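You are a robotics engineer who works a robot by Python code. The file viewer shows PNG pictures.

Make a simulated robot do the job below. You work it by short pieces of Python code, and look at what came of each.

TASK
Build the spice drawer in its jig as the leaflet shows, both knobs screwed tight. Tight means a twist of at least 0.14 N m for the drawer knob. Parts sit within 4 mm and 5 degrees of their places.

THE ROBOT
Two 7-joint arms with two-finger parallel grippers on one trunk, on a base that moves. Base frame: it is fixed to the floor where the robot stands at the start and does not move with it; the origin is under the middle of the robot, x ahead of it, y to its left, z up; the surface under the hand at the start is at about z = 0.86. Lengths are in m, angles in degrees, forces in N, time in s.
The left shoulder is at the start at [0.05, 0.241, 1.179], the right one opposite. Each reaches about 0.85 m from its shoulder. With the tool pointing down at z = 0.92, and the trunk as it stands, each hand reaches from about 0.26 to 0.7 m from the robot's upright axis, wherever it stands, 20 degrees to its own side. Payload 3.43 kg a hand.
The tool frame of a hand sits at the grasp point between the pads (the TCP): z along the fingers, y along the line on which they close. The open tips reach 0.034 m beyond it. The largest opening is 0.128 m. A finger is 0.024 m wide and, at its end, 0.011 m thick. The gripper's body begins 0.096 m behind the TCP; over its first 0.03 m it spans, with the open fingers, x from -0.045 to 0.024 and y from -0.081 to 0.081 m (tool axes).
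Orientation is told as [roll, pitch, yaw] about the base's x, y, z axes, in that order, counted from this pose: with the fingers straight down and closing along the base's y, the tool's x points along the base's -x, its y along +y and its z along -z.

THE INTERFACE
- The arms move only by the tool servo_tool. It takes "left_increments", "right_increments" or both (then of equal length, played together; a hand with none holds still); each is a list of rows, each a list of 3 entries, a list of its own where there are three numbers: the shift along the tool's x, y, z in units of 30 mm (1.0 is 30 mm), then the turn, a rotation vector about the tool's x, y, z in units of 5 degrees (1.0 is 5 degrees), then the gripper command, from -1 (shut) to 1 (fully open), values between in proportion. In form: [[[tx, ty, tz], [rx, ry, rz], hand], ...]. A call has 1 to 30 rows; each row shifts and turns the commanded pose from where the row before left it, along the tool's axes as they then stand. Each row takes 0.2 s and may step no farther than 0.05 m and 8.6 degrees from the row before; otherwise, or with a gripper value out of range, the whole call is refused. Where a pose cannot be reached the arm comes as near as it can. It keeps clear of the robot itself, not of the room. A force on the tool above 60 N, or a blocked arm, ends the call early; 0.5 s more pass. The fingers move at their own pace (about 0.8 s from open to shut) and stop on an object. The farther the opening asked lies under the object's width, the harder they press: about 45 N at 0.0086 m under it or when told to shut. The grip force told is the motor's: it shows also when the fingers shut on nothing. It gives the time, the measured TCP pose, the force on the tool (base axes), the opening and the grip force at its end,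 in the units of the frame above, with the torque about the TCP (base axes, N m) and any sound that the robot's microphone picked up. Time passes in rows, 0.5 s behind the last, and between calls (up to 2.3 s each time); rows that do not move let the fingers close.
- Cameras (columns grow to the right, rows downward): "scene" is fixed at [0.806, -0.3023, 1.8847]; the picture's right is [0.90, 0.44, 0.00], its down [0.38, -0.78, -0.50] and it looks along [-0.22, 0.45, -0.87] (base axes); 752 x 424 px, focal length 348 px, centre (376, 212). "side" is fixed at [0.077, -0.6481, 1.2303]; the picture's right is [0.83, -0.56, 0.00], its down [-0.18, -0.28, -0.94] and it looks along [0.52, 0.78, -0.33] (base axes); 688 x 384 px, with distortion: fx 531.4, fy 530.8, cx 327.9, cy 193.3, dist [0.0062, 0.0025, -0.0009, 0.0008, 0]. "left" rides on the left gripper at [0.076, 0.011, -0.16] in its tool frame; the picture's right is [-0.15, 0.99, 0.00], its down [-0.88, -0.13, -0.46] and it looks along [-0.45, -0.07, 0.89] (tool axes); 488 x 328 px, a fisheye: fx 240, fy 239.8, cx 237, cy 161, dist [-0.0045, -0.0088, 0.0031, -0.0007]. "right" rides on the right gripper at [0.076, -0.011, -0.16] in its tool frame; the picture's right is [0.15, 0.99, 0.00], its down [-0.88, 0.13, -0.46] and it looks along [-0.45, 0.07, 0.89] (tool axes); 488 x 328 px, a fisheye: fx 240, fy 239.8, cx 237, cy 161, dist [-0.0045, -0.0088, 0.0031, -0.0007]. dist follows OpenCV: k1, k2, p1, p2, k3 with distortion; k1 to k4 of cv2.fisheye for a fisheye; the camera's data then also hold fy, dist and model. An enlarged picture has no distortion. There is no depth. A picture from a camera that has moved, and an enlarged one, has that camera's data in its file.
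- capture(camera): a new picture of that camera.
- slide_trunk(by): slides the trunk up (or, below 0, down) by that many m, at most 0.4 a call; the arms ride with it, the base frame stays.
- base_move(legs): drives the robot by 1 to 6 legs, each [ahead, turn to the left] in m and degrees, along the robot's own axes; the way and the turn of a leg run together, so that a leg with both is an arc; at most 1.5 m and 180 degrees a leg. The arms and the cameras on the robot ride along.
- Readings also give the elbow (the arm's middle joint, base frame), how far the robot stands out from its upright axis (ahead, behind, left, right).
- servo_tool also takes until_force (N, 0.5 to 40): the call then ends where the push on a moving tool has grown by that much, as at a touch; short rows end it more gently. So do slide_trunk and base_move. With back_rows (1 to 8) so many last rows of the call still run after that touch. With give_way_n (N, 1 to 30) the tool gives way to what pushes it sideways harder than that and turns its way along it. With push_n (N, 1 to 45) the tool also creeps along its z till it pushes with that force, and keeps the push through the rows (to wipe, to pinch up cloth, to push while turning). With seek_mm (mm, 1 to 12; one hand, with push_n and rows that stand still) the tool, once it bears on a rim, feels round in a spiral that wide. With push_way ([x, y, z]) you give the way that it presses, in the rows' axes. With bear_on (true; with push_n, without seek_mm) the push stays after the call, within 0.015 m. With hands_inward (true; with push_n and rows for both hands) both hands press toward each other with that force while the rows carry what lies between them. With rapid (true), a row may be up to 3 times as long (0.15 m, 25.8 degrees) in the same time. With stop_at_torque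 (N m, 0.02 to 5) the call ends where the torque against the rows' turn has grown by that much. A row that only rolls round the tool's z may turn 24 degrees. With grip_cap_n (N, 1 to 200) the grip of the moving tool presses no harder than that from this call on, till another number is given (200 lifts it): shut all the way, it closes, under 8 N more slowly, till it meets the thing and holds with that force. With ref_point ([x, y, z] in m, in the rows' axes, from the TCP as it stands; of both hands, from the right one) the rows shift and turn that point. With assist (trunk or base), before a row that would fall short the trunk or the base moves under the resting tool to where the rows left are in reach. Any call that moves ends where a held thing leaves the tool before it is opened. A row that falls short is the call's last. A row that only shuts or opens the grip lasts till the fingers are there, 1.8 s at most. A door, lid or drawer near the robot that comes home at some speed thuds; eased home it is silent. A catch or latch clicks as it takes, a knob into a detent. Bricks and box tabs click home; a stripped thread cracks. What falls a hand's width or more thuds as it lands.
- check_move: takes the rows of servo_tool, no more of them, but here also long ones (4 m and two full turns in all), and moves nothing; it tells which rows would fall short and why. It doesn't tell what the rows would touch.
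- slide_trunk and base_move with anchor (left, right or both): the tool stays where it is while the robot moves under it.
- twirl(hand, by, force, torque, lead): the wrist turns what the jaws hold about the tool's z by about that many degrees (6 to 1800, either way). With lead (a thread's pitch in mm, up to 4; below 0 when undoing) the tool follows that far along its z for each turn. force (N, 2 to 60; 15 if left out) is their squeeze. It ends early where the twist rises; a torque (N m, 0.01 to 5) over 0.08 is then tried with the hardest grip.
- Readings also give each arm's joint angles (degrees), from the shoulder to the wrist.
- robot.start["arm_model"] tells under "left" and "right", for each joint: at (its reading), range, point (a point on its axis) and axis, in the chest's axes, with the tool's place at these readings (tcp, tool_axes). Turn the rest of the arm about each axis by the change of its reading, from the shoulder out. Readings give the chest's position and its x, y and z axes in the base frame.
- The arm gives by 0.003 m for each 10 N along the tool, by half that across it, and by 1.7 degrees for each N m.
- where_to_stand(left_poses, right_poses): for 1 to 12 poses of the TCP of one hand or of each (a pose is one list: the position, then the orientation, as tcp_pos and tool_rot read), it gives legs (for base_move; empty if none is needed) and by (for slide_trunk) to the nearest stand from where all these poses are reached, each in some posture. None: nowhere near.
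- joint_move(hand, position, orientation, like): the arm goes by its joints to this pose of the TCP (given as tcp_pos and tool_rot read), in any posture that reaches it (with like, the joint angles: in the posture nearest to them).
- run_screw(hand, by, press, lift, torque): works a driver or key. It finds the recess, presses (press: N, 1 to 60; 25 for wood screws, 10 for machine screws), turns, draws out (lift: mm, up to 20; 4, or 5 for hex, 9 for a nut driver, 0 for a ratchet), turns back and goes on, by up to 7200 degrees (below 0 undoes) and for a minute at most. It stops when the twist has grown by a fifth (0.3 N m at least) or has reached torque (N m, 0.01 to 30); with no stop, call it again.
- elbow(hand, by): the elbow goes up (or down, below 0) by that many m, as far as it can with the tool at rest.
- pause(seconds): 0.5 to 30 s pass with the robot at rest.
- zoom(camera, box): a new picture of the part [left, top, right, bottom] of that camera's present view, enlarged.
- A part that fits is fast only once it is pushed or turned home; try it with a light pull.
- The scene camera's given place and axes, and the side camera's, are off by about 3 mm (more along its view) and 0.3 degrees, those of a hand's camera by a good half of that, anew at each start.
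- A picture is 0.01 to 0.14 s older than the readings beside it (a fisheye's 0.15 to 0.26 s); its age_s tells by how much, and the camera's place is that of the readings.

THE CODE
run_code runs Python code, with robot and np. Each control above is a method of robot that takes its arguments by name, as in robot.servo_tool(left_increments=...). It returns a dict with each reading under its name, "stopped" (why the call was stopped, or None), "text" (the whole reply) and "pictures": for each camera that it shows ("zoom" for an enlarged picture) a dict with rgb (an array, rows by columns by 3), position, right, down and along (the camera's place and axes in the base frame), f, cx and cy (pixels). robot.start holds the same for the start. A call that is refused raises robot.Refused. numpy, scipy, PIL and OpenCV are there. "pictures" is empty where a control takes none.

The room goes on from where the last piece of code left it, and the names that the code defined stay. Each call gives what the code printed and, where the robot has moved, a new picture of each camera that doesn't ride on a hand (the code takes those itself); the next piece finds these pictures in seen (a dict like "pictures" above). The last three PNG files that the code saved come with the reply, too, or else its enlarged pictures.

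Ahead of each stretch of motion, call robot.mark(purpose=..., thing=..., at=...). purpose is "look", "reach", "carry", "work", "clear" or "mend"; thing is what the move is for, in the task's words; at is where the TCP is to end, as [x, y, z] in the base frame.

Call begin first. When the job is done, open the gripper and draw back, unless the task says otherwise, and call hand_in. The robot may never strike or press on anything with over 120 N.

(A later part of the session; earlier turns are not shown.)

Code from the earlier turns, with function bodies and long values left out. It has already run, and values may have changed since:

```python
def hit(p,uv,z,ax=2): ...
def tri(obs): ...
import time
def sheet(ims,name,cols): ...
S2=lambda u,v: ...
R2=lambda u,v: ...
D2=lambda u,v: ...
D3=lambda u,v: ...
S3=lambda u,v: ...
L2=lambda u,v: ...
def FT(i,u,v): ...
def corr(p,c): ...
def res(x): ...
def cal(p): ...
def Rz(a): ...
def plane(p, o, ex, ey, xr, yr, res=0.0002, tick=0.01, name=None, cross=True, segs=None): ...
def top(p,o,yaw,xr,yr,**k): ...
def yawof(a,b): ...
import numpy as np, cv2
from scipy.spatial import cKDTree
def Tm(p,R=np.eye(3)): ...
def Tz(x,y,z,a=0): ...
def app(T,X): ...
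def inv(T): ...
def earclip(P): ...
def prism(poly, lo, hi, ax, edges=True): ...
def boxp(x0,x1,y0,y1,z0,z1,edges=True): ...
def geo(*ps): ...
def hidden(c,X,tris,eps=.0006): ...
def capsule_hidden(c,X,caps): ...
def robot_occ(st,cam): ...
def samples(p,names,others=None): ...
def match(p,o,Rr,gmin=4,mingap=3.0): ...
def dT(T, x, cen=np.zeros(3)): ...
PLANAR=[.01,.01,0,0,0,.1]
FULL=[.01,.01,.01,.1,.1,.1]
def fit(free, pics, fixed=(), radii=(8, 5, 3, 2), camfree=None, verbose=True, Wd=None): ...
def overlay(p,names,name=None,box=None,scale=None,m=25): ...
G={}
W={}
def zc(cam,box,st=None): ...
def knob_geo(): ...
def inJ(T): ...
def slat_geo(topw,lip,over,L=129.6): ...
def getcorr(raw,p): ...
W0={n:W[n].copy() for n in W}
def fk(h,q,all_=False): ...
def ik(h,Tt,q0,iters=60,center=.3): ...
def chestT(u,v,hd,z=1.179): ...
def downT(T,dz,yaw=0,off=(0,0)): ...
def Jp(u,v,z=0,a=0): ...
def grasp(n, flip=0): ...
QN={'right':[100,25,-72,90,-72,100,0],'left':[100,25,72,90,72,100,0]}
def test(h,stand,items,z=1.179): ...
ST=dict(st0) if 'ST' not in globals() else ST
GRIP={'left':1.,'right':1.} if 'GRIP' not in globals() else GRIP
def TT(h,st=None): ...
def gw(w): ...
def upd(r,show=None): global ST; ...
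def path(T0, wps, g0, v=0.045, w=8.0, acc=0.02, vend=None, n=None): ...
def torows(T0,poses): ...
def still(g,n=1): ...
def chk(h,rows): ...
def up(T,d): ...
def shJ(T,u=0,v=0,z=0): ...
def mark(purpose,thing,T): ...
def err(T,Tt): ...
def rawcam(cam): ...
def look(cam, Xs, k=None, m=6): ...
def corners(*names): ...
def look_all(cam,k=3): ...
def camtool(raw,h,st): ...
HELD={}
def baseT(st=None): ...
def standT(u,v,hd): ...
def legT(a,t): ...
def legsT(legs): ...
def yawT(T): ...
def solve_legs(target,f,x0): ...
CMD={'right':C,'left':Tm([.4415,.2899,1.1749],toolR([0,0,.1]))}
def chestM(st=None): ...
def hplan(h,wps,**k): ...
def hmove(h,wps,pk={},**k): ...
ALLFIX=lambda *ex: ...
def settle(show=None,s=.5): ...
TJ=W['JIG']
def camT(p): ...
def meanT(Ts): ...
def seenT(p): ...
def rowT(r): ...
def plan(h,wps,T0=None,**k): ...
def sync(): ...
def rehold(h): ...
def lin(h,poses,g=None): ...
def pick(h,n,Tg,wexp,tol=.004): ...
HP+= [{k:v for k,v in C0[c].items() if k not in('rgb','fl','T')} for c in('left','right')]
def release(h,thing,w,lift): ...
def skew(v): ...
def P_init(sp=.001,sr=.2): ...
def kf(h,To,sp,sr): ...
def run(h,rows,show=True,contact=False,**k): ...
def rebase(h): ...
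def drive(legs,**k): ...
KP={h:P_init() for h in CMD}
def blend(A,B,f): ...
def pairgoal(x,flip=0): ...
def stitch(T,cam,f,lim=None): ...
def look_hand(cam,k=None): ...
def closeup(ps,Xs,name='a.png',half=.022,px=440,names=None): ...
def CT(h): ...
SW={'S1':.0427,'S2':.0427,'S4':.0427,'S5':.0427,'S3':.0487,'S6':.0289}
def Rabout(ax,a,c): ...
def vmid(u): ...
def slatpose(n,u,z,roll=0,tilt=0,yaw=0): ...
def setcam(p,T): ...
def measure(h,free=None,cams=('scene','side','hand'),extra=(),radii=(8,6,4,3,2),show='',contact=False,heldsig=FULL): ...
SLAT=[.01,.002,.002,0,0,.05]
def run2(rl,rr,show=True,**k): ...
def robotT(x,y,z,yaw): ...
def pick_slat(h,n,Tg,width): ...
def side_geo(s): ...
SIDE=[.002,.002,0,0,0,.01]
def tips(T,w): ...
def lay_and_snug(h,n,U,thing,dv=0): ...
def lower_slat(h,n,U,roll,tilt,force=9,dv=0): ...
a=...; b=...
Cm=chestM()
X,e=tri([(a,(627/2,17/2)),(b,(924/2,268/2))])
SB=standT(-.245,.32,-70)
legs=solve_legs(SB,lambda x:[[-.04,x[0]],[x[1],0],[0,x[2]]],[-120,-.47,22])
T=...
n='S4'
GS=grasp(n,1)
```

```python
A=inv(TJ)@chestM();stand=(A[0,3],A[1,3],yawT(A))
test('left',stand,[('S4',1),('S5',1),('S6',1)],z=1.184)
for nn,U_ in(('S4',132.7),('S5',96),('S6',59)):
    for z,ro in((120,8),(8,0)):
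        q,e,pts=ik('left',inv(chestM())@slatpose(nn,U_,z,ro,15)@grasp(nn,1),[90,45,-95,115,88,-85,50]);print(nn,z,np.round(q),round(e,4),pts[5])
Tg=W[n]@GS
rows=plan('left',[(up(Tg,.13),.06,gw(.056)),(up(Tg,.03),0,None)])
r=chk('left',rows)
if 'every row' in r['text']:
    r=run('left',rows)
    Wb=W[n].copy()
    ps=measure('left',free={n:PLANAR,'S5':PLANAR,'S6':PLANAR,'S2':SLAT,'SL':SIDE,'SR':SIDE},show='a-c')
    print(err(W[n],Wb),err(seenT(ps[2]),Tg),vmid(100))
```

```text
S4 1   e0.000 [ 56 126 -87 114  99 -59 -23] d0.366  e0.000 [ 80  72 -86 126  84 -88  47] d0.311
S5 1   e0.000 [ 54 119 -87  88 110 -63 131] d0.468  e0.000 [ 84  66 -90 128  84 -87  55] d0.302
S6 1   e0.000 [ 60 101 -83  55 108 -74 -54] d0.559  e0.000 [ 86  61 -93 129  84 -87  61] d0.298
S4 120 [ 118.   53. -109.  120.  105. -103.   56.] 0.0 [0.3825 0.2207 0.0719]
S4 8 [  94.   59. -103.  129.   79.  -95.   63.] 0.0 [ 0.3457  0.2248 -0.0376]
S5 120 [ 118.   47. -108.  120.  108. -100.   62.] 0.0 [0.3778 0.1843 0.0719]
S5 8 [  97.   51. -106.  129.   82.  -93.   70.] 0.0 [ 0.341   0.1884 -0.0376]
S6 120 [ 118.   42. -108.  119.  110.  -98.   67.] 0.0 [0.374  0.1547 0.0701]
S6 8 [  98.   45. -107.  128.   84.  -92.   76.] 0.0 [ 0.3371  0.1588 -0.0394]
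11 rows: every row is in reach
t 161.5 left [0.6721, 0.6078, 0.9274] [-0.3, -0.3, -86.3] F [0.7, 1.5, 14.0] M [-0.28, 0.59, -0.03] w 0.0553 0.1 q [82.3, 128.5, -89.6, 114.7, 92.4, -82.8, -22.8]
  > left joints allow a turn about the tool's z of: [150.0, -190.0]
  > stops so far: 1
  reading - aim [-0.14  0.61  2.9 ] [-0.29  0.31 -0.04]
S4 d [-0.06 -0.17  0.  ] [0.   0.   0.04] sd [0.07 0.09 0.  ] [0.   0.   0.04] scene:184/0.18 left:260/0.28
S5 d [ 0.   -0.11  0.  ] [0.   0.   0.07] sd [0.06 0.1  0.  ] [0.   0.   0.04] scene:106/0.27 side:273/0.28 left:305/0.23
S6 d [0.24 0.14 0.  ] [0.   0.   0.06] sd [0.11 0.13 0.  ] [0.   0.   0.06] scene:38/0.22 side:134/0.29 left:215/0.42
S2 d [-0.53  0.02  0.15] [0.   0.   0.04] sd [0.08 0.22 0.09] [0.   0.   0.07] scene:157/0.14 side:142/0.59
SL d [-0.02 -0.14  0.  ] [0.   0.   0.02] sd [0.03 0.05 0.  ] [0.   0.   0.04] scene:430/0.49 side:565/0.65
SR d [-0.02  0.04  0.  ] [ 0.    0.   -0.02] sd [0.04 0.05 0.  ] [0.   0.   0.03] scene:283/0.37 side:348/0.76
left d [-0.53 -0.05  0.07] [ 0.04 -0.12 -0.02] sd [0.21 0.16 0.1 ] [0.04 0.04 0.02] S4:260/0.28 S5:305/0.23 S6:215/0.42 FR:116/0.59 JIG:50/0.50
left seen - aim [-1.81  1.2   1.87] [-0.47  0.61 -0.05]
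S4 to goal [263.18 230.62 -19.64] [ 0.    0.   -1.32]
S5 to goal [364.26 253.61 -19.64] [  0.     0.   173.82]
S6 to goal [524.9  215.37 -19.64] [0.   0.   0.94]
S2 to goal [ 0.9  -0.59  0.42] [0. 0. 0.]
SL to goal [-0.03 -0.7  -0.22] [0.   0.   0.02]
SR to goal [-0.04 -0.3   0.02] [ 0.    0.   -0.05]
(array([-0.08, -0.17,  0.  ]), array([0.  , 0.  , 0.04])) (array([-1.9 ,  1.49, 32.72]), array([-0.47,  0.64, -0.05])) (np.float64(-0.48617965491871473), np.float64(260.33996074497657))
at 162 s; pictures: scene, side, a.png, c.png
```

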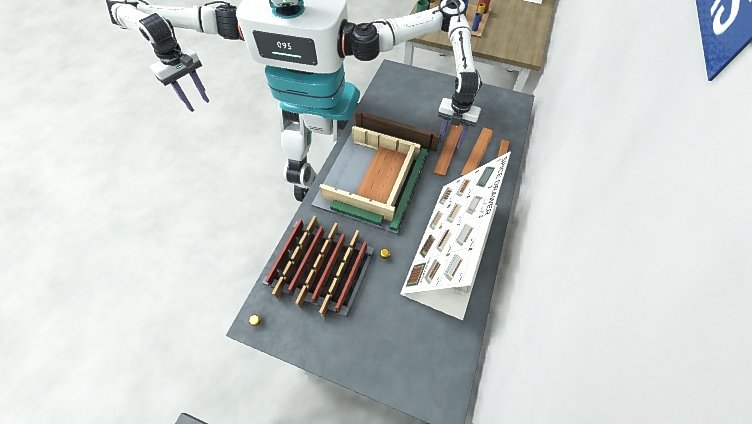

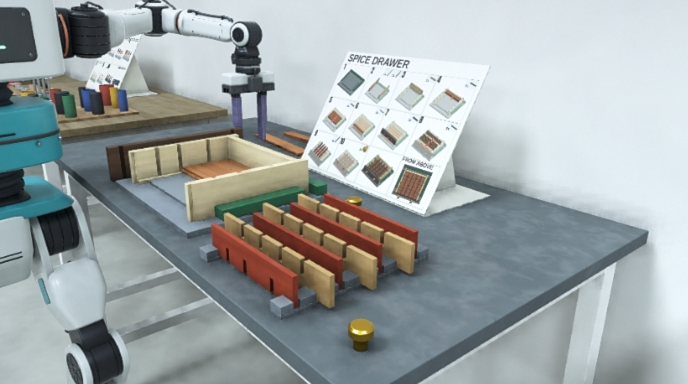

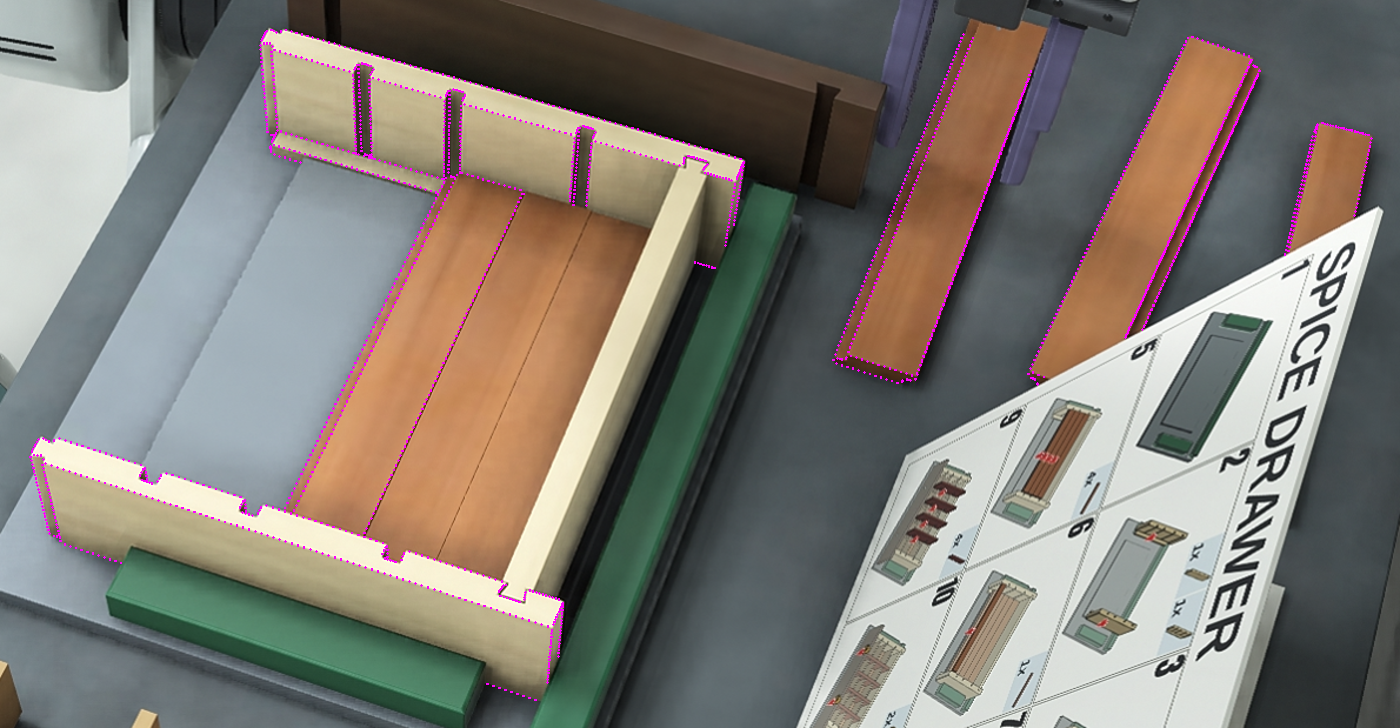

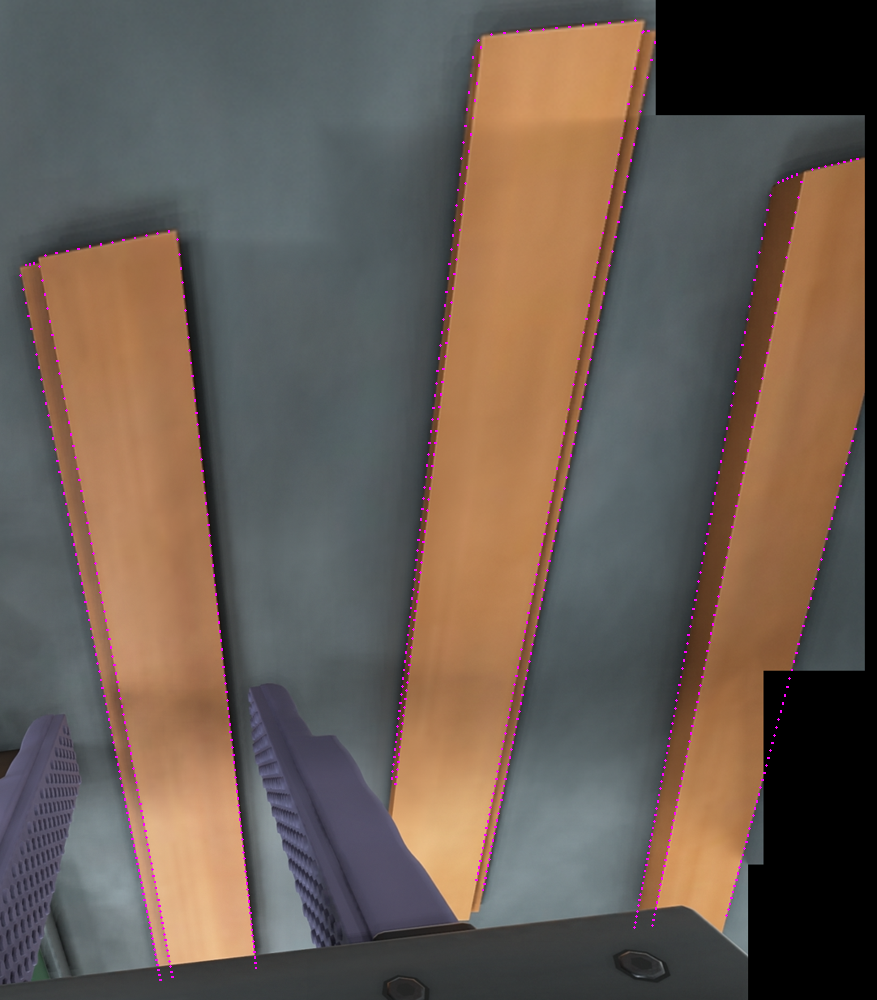

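```python
src6=r'''
def surf(tri,d=.003):
    o=[]
    for a,b,c in tri:
        es=sorted([(np.linalg.norm(b-c),a,b,c),(np.linalg.norm(a-c),b,a,c),(np.linalg.norm(a-b),c,a,b)],key=lambda x:x[0]);_,a,b,c=es[0]
        n=int(max(np.linalg.norm(b-a),np.linalg.norm(c-a))/d)+2;m=int(np.linalg.norm(b-c)/d)+2
        s=np.linspace(0,1,n)[:,None,None];t=np.linspace(0,1,m)[None,:,None]
        o.append((a+s*((b-a)*(1-t)+(c-a)*t)).reshape(-1,3))
    o=np.concatenate(o);_,i=np.unique(np.round(o/(d*.7)).astype(int),axis=0,return_index=True);return o[i]
SURF={}
def surfof(n):
    k=(n,id(G[n]))
    if k not in SURF:
        P_=surf(G[n]['tri'],.005 if n in('TABLE','LEAF','JIG') else .002);SURF[k]=(P_,cKDTree(P_))
    return SURF[k]
FING=surf(prism([(0,35),(11,35),(11,5),(17,4),(19,-40),(22,-96),(0,-96)],-12,12,0)['tri'],.002)
BODY=np.r_[surf(boxp(-45,26,-81,81,-165,-96)['tri'],.006),surf(boxp(55,112,-32,32,-205,-150)['tri'],.006),surf(boxp(-62,45,-45,45,-260,-125)['tri'],.008)]
def clearance(h,rows,skip=(),held=True,w=None):
    T=CMD[h];best={};g0=GRIP[h];names=[n for n in W if n not in skip and not(h in HELD and n==HELD[h][0])]
    for i,x in enumerate(rows):
        for f in(.25,.5,.75,1):
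            A=T@rowT([np.array(x[0])*f,np.array(x[1])*f])
            ww=w or (ST[h+'_grip_width'] if h in HELD else (x[2]+1)*.064)
            F=FING+[0,ww/2,0];sets={'finger':np.r_[F,F*[1,-1,1]][::2],'body':BODY}
            if held and h in HELD: sets['part']=app(HELD[h][1],surfof(HELD[h][0])[0][::2])
            for n in names:
                P_,tr=surfof(n);B=inv(W[n])@A;lo,hi=tr.mins-.03,tr.maxes+.03
                for k,S_ in sets.items():
                    Q=app(B,S_);Q=Q[((Q>lo)&(Q<hi)).all(1)]
                    if len(Q):
                        d=tr.query(Q,distance_upper_bound=.03)[0].min()
                        if d<best.get((k,n),(.03,))[0]: best[(k,n)]=(d,i+1)
        T=T@rowT(x)
    print('  clear:',', '.join('%s-%s %.0f@%d'%(k[0],k[1],v[0]*1000,v[1]) for k,v in sorted(best.items(),key=lambda kv:kv[1][0])[:8]))
    return best
'''
open('clearlib.py','w').write(src6);exec(src6)
HP.pop();W['S2']=slatpose('S2',171.4,8)
CMD['left']=up(Wb@GS,.03);KP['left']=P_init(.0015,.15)
GS=Tm([0,.015,0])@grasp(n,1);Tg=W[n]@GS
rows=plan('left',[(up(CMD['left'],.009),.004,None),(up(Tg,.039),0,None)],v=.012)
t=time.time();clearance('left',rows);print(time.time()-t)
mark('mend','middle floor slat',up(Tg,.039))
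r=run('left',rows)
ps=measure('left',free={n:PLANAR,'FR':FULL},show='a-c')
print(err(W['FR'],W0['FR']),err(seenT(ps[2]),Tg))
clearance('left',plan('left',[(Tg,0,None)]),skip=['TABLE']);
```

```text
clear: finger-FR 0@1, finger-S4 23@1
2.856389045715332
t 163.1 left [0.6724, 0.6217, 0.9328] [0.0, 0.0, -86.3] F [0.3, 0.0, 0.0] M [-0.01, 0.02, 0.01] w 0.0559 0.1 q [81.8, 131.2, -88.5, 115.7, 92.8, -83.5, -24.4]
  > left joints allow a turn about the tool's z of: [140.0, -190.0]
  > stops so far: 1
  reading - aim [ 1.12 -0.39 -0.7 ] [ 0.    0.   -0.08]
S4 d [-0.05 -0.01  0.  ] [0.   0.   0.01] sd [0.06 0.06 0.  ] [0.   0.   0.03] scene:211/0.21 left:250/0.24
FR d [-0.54  0.18 -0.01] [0.31 0.02 0.  ] sd [0.05 0.11 0.05] [0.08 0.02 0.03] scene:383/0.39 side:352/0.50 left:123/0.20
left d [-0.01  0.19 -0.04] [-0.03  0.01  0.01] sd [0.12 0.2  0.1 ] [0.04 0.03 0.02] S4:250/0.24 FR:123/0.20 S5:287/0.17 S6:245/0.41 JIG:14/0.76
left seen - aim [-2.03  1.57  0.24] [-0.03 -0.07 -0.03]
S4 to goal [263.13 230.61 -19.64] [ 0.    0.   -1.31]
FR to goal [146.8  216.62 -12.15] [  0.25   0.24 -91.13]
(array([-0.52,  0.23, -0.01]), array([ 0.31, -0.01,  0.  ])) (array([-1.29,  1.32, 38.79]), array([-0.03, -0.07, -0.06]))
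  clear: finger-S4 7@3, finger-FR 13@3
at 164 s; pictures: scene, side, a.png, c.png
```

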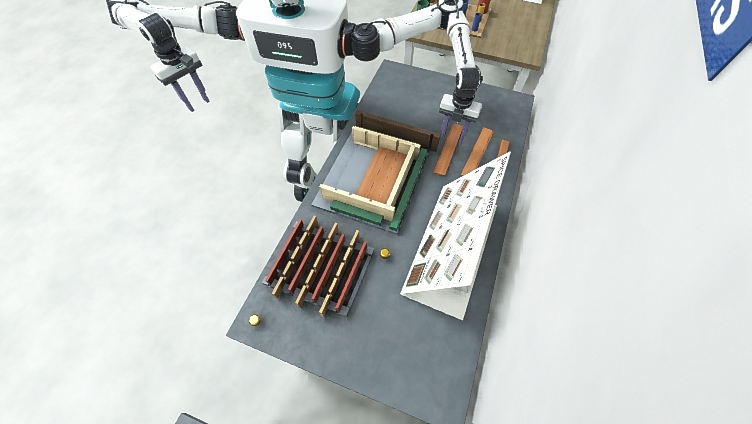

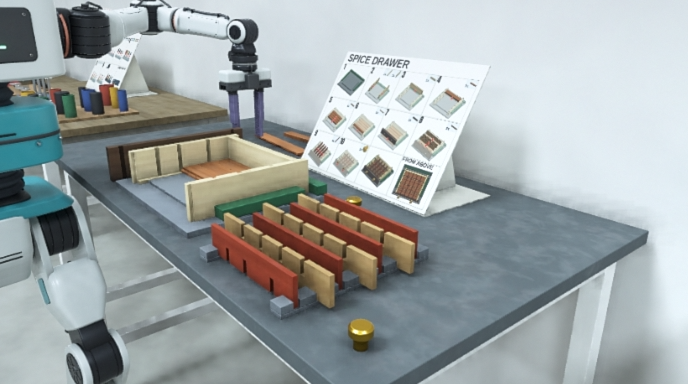

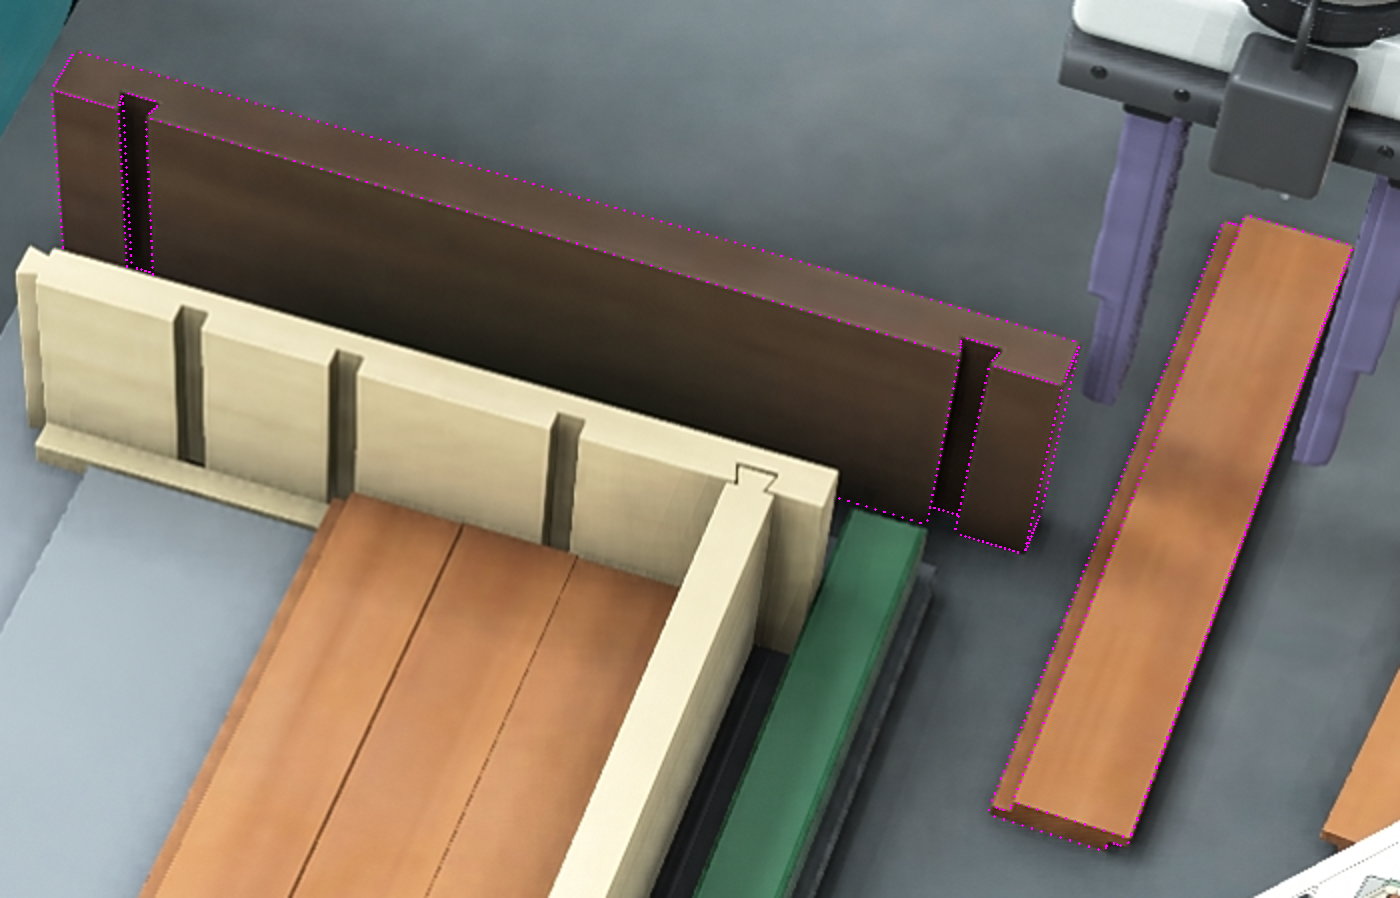

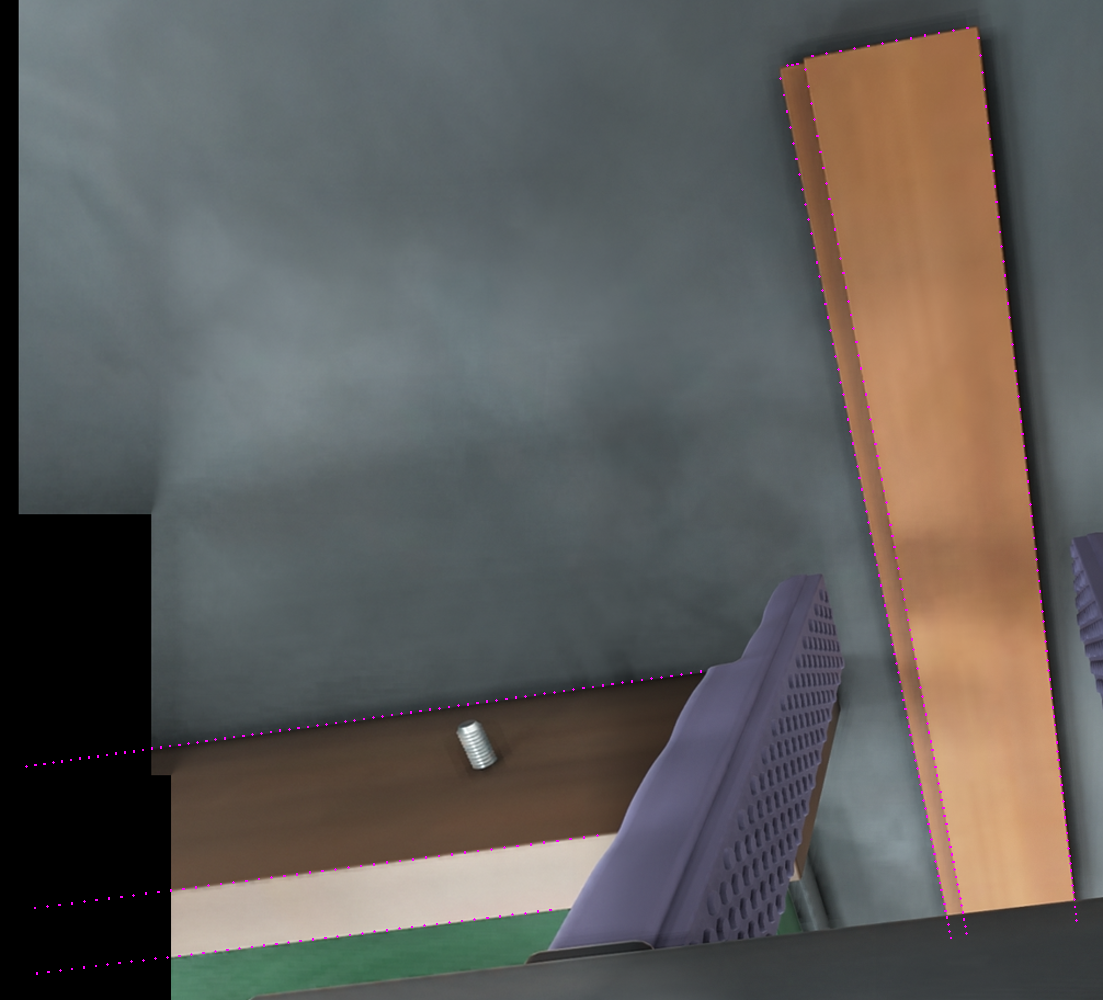

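```python
import inspect
W['FR']=Tz(*W['FR'][:3,3],yawT(W['FR']))
h='left'
print(inJ(CMD[h]), inJ(Tg), n, SW)
print({k:inJ(W[k]) for k in W})
ps=[look_hand('left')]
overlay(ps[0],['S4','S5','S6','FR','SL'],'a.png')
p=look('scene',corners('S4','S5','S6','FR','SL','SR'))
overlay(p,['S4','S5','S6','FR','SL','SR','S1','S2','S3','BK'],'b.png')
```

```text
(array([374.66, 246.82,  61.65]), array([179.97,   0.01,  88.64])) (array([375.18, 246.1 ,  22.96]), array([-180.  ,    0.  ,   88.68])) S4 {'S1': 0.0427, 'S2': 0.0427, 'S4': 0.0427, 'S5': 0.0427, 'S3': 0.0487, 'S6': 0.0289}
{'SR': (array([ 155.46, -138.2 ,    0.12]), array([ 0.  ,  0.  , -0.05])), 'SL': (array([155.47, 137.2 ,  -0.12]), array([0.  , 0.  , 0.02])), 'BK': (array([258.43,  -0.67,   0.1 ]), array([   0.  ,    0.  , -179.96])), 'FR': (array([168.2 , 216.62, -12.05]), array([  0.  ,   0.  , -91.13])), 'S2': (array([171.4,  -0.5,   8. ]), array([ 0.,  0., -0.])), 'S1': (array([208.  ,  -0.46,   8.  ]), array([ 0.,  0., -0.])), 'S3': (array([250.8 ,  -0.47,   8.  ]), array([ 0.,  0., -0.])), 'S4': (array([396.13, 230.61, -12.04]), array([ 0.  ,  0.  , -1.31])), 'S5': (array([460.26, 253.61, -12.04]), array([  0.  ,   0.  , 173.82])), 'S6': (array([584.4 , 215.37, -12.04]), array([0.  , 0.  , 0.94])), 'L1': (array([   9.77, -370.37,   -6.1 ]), array([  0.  ,   0.  , -90.02])), 'C1': (array([  46.82, -370.32,   -6.14]), array([ 0.  ,  0.  , -0.01])), 'L2': (array([  83.84, -370.4 ,   -6.11]), array([ 0.  ,  0.  , 89.99])), 'C2': (array([ 120.9 , -370.39,   -6.17]), array([ 0.  ,  0.  , -0.02])), 'L3': (array([ 157.96, -370.43,   -6.17]), array([  0.  ,   0.  , -90.03])), 'C3': (array([ 194.98, -370.41,   -6.2 ]), array([ 0.  ,  0.  , -0.02])), 'L4': (array([ 232.04, -370.48,   -6.22]), array([ 0.  ,  0.  , 89.98])),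 'TABLE': (array([ 0.85, -0.34, -2.04]), array([0.  , 0.  , 0.02])), 'LEAF': (array([ 383.5 , -364.19,  -12.04]), array([ 0.  ,  0.  , -2.38])), 'RACK': (array([  10.15, -370.77,  -12.04]), array([0.  , 0.  , 0.02])), 'K1': (array([ 297.46, -265.69,  -12.04]), array([ 0. ,  0. , -5.1])), 'K2': (array([  25.12, -586.45,  -12.04]), array([ 0. ,  0. , -5.1])), 'JIG': (array([0., 0., 0.]), array([ 0.,  0., -0.]))}
at 164 s; pictures: a.png, b.png
```

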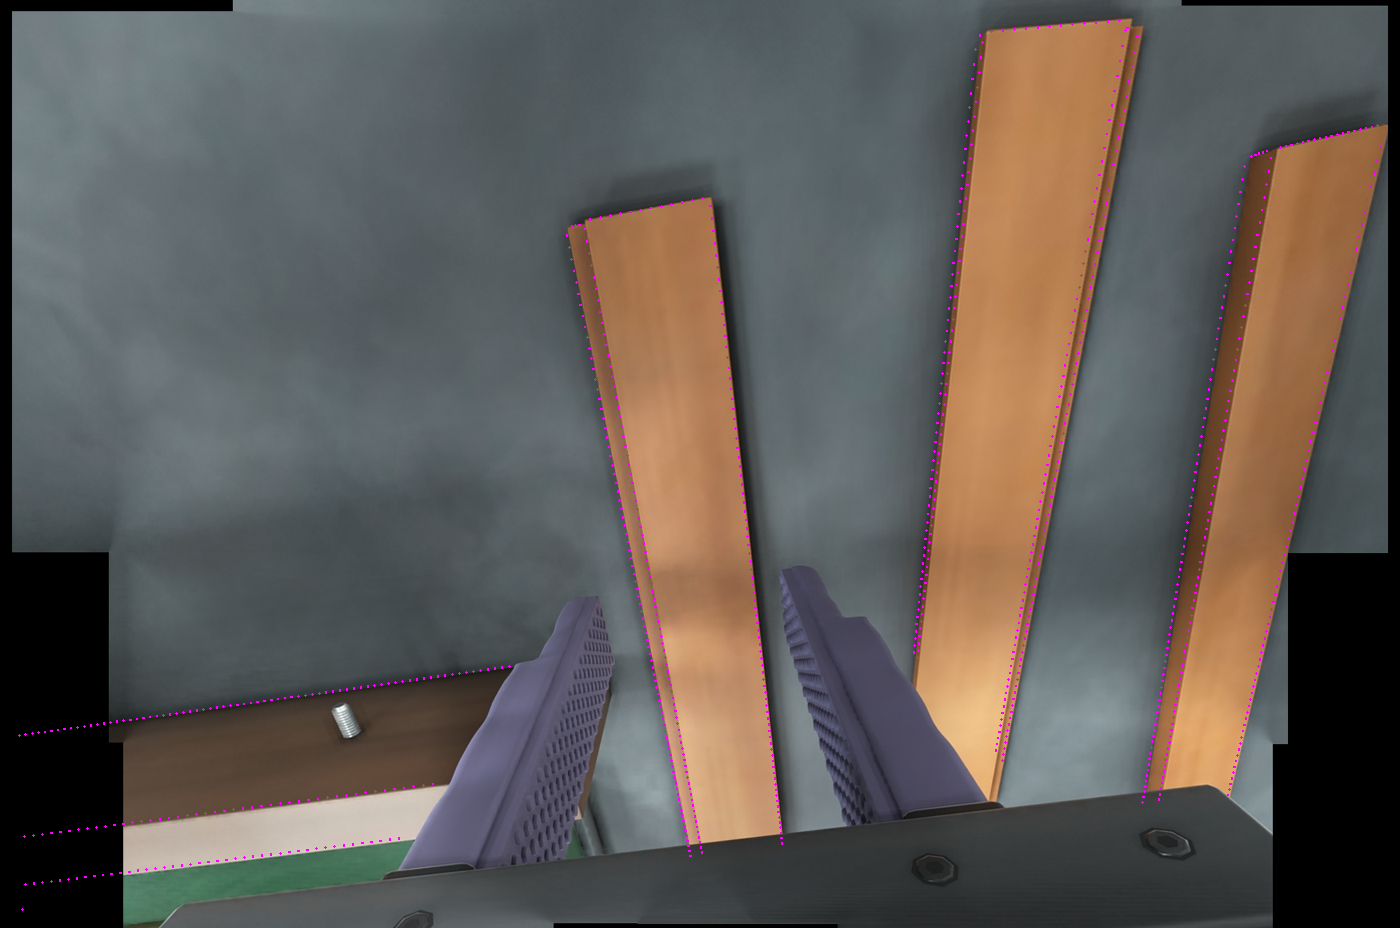

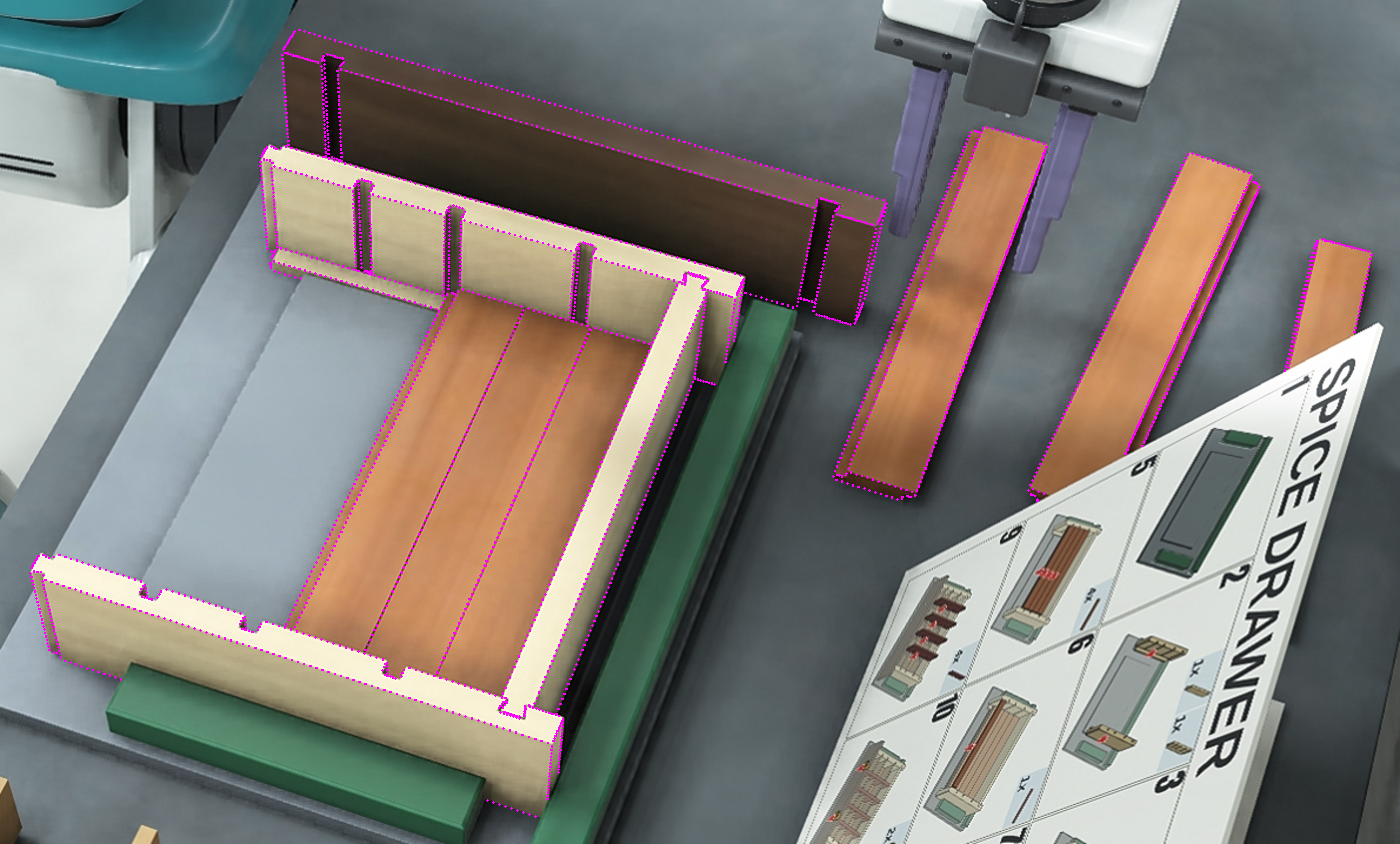

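```python
mark('reach','fourth bottom slat',Tg)
ok=pick_slat(h,n,Tg,SW[n]);print(ok)
if ok:
    U=132.7
    wps=[(up(W[n],.03),.01),(up(W[n],.125),.04),(slatpose(n,U,120,8,15),.015),(slatpose(n,U,95,8,15),0)]
    rows=hplan(h,wps);print(len(rows));r=chk(h,rows);print(r['text'][:400]);print(clearance(h,rows))
```

```text
t 164.5 left [0.6721, 0.6203, 0.9011] [0.0, 0.1, -86.3] F [-1.1, 0.2, 0.8] M [0.03, 0.01, 0.0] w 0.0559 0.1 q [81.5, 129.7, -94.4, 114.8, 90.3, -78.0, -23.9]
  > left joints allow a turn about the tool's z of: [140.0, -190.0]
  > stops so far: 1
  reading - aim [ 0.7  -1.76 -0.4 ] [ 0.1  -0.   -0.08]
t 166.3 left [0.6725, 0.6221, 0.8942] [0.0, 0.0, -86.3] F [-0.2, -0.1, 0.4] M [-0.01, 0.0, -0.02] w 0.0559 0.0 q [83.4, 129.7, -96.9, 114.8, 88.7, -77.4, -23.7]
STOPPED stopped in row 7 (left hand): the force on the tool changed by as much as was asked; the commanded pose now lies on the row's line, as far along as the tool got
  > left joints allow a turn about the tool's z of: [140.0, -190.0]
  > stops so far: 1
  > stopped in row 7 (left hand): the force on the tool changed by as much as was asked; the commanded pose now lies on the row's line, as far along as the tool got
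  reading - aim [ 1.26  0.   -0.  ] [ 0.    0.   -0.08]
touch at (array([-0. ,  0. , -0.3]), array([-0., -0., -0.]))
t 167.5 left [0.6719, 0.6215, 0.8953] [0.0, 0.0, -86.3] F [0.4, -0.2, 0.3] M [-0.01, -0.03, 0.03] w 0.0415 44.4 q [83.3, 129.8, -96.9, 114.9, 88.8, -77.4, -23.8]
  > left joints allow a turn about the tool's z of: [140.0, -190.0]
  > stops so far: 1
  reading - aim [ 0.61 -0.54  1.1 ] [ 0.    0.   -0.08]
grip 0.0415
True
14
14 rows: every row is in reach
every row is in reach
  clear: part-TABLE 3@1, finger-TABLE 4@1, part-SR 9@14, finger-FR 13@1, part-FR 20@3
{('finger', 'FR'): (np.float64(0.01262241888861386), 1), ('part', 'FR'): (np.float64(0.019622968413339364), 3), ('finger', 'TABLE'): (np.float64(0.0038270798961045596), 1), ('part', 'TABLE'): (np.float64(0.0033129811374070202), 1), ('part', 'SR'): (np.float64(0.008778425899400262), 14)}
at 168 s; pictures: scene, side
```

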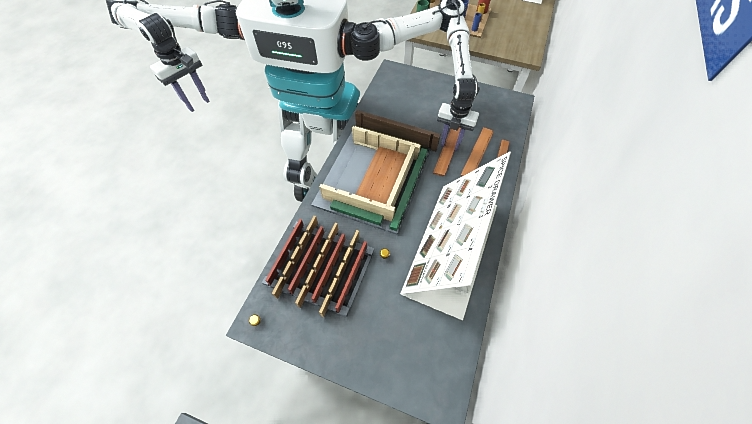

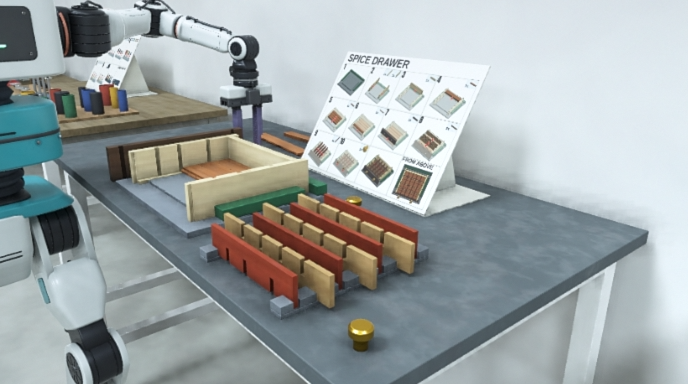

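```python
mark('carry','fourth bottom slat',slatpose(n,U,8,0,15)@inv(HELD[h][1]))
r=run(h,rows);sync()
ps=measure(h,extra=['SL','SR'])
print('err',err(W[n],slatpose(n,U,95,8,15)))
overlay(ps[0],[n,'SL','SR','S2'],'a.png');overlay(ps[2],[n,'SL','SR','S2'],'b.png')
```

```text
t 171.3 left [0.4205, 0.3617, 1.0092] [15.0, 7.8, -82.8] F [-0.1, -0.4, -0.3] M [0.01, 0.02, -0.01] w 0.0415 45.2 q [109.9, 56.2, -101.0, 123.3, 101.4, -105.5, 59.5]
  > left joints allow a turn about the tool's z of: [230.0, -110.0]
  > stops so far: 1
  reading - aim [ 1.28 -0.97  1.1 ] [0.07 0.14 0.05]
S4 d [ 0.92 -0.82  1.62] [-0.09 -0.2   0.13] sd [0.03 0.05 0.08] [0.03 0.14 0.03] scene:279/0.26 side:358/0.31 left:190/0.51
left d [-0.05 -0.11 -0.05] [ 0.02 -0.01 -0.  ] sd [0.07 0.09 0.06] [0.02 0.01 0.01] S4:190/0.51 SR:13/0.83 SL:365/0.71 BK:186/0.41 FR:248/0.77 S1:12/1.52 S2:6/1.20 S3:89/0.69 S5:112/0.33 S6:4/1.
left seen - aim [-0.95 -0.48  0.46] [ 0.02  0.24 -0.04]
S4 to goal [ -2.14  -1.27 100.39] [  7.89 -14.92   1.13]
err (array([-0.37, -1.44,  1.89]), array([-0.07,  0.05,  0.08]))
at 172 s; pictures: scene, side, a.png, b.png
```

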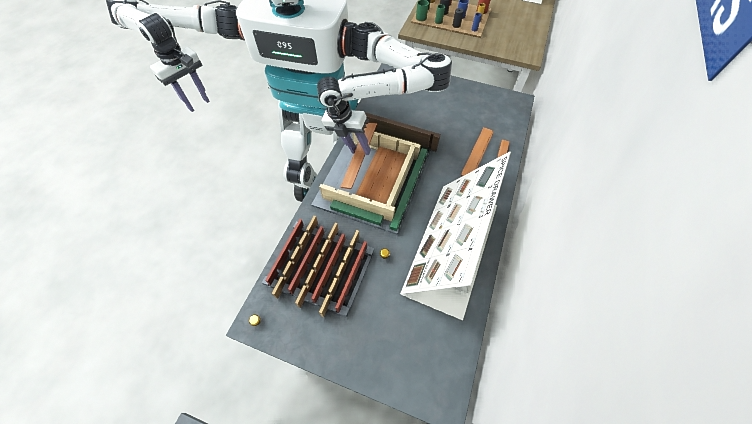

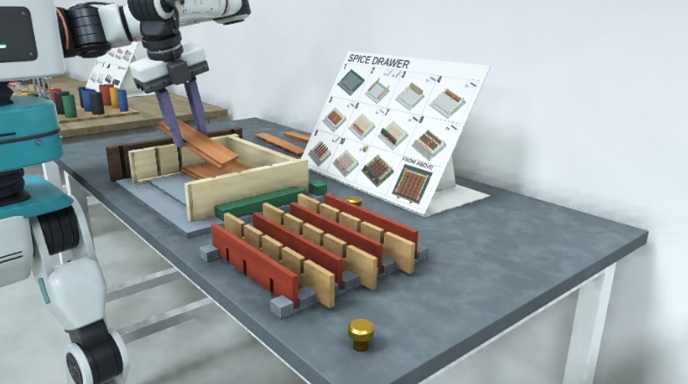

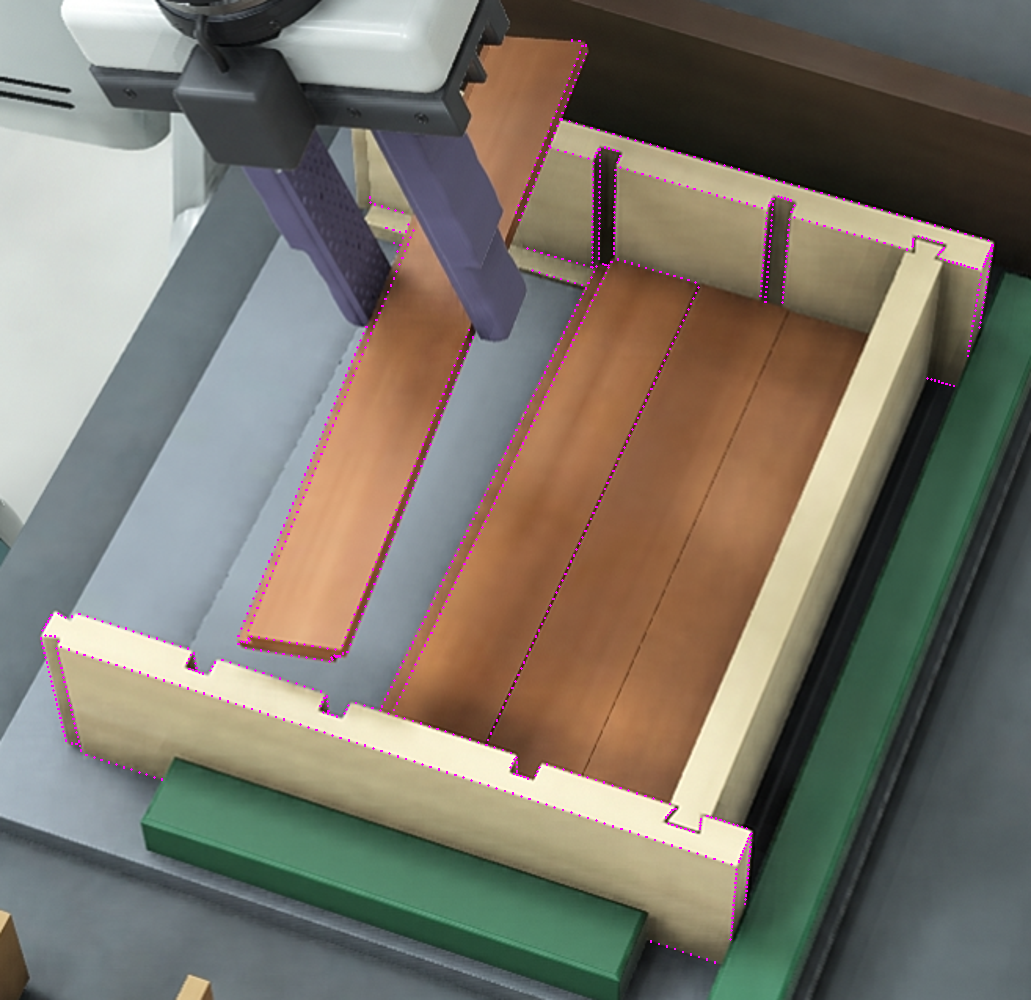

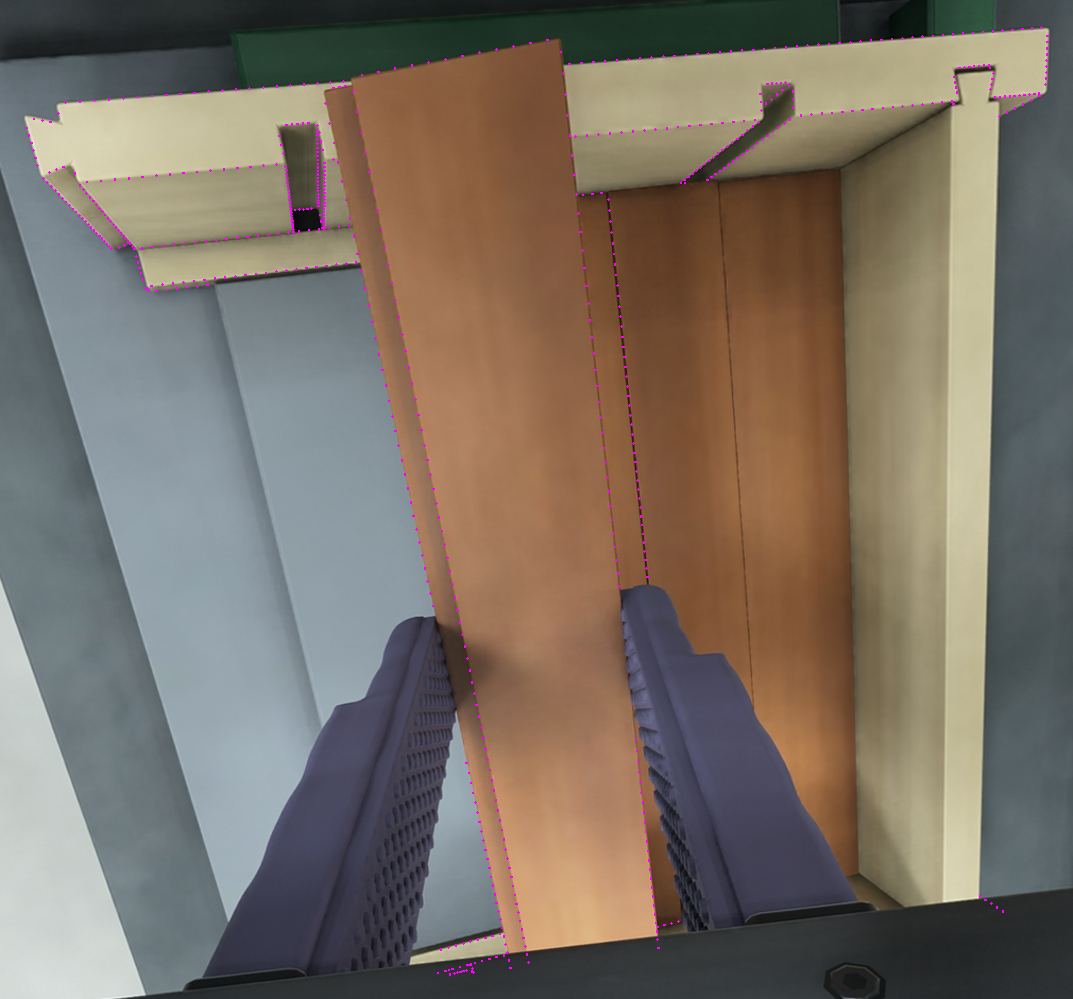

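```python
lower_slat(h,n,U,8,15,dv=0)
ps=measure(h,contact=True)
print('err',err(W[n],slatpose(n,U,8,0,15)))
overlay(ps[0],[n,'SL','SR','S2'],'a.png');overlay(ps[2],[n,'SL','SR','S2'],'b.png')
```

```text
19 rows: every row is in reach
t 177.0 left [0.4213, 0.3667, 0.9201] [15.1, 0.1, -84.7] F [0.1, 0.7, 1.0] M [-0.03, 0.0, -0.01] w 0.0415 45.3 q [99.5, 60.1, -107.6, 132.3, 80.8, -93.6, 64.8]
STOPPED stopped in row 19 (left hand): the force on the tool changed by as much as was asked; the commanded pose now lies on the row's line, as far along as the tool got
  > left joints allow a turn about the tool's z of: [230.0, -110.0]
  > stops so far: 1
  > stopped in row 19 (left hand): the force on the tool changed by as much as was asked; the commanded pose now lies on the row's line, as far along as the tool got
  reading - aim [ 1.53 -1.33  0.  ] [ 0.01 -0.12  0.27]
(array([ 0.  , -0.  ,  1.83]), array([0., 0., 0.]))
S4 d [ 0.82  0.22 -0.18] [-0.08 -0.28  0.03] sd [0.04 0.05 0.13] [0.08 0.21 0.03] scene:198/0.23 side:102/0.36 left:161/0.31
left d [ 0.02 -0.01 -0.02] [ 0.    0.01 -0.01] sd [0.09 0.06 0.04] [0.02 0.02 0.02] S4:161/0.31 SL:378/1.07 BK:130/0.47 S1:8/0.76 S2:62/1.18 S3:92/0.92 JIG:164/1.01
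left seen - aim [-0.34 -0.71  0.29] [-0.01  0.05  0.16]
S4 to goal [-1.38 -0.94 13.36] [ -0.09 -15.21   0.2 ]
err (array([ 0.38, -0.45,  1.91]), array([-0.12, -0.21,  0.19]))
at 178 s; pictures: scene, side, a.png, b.png
```

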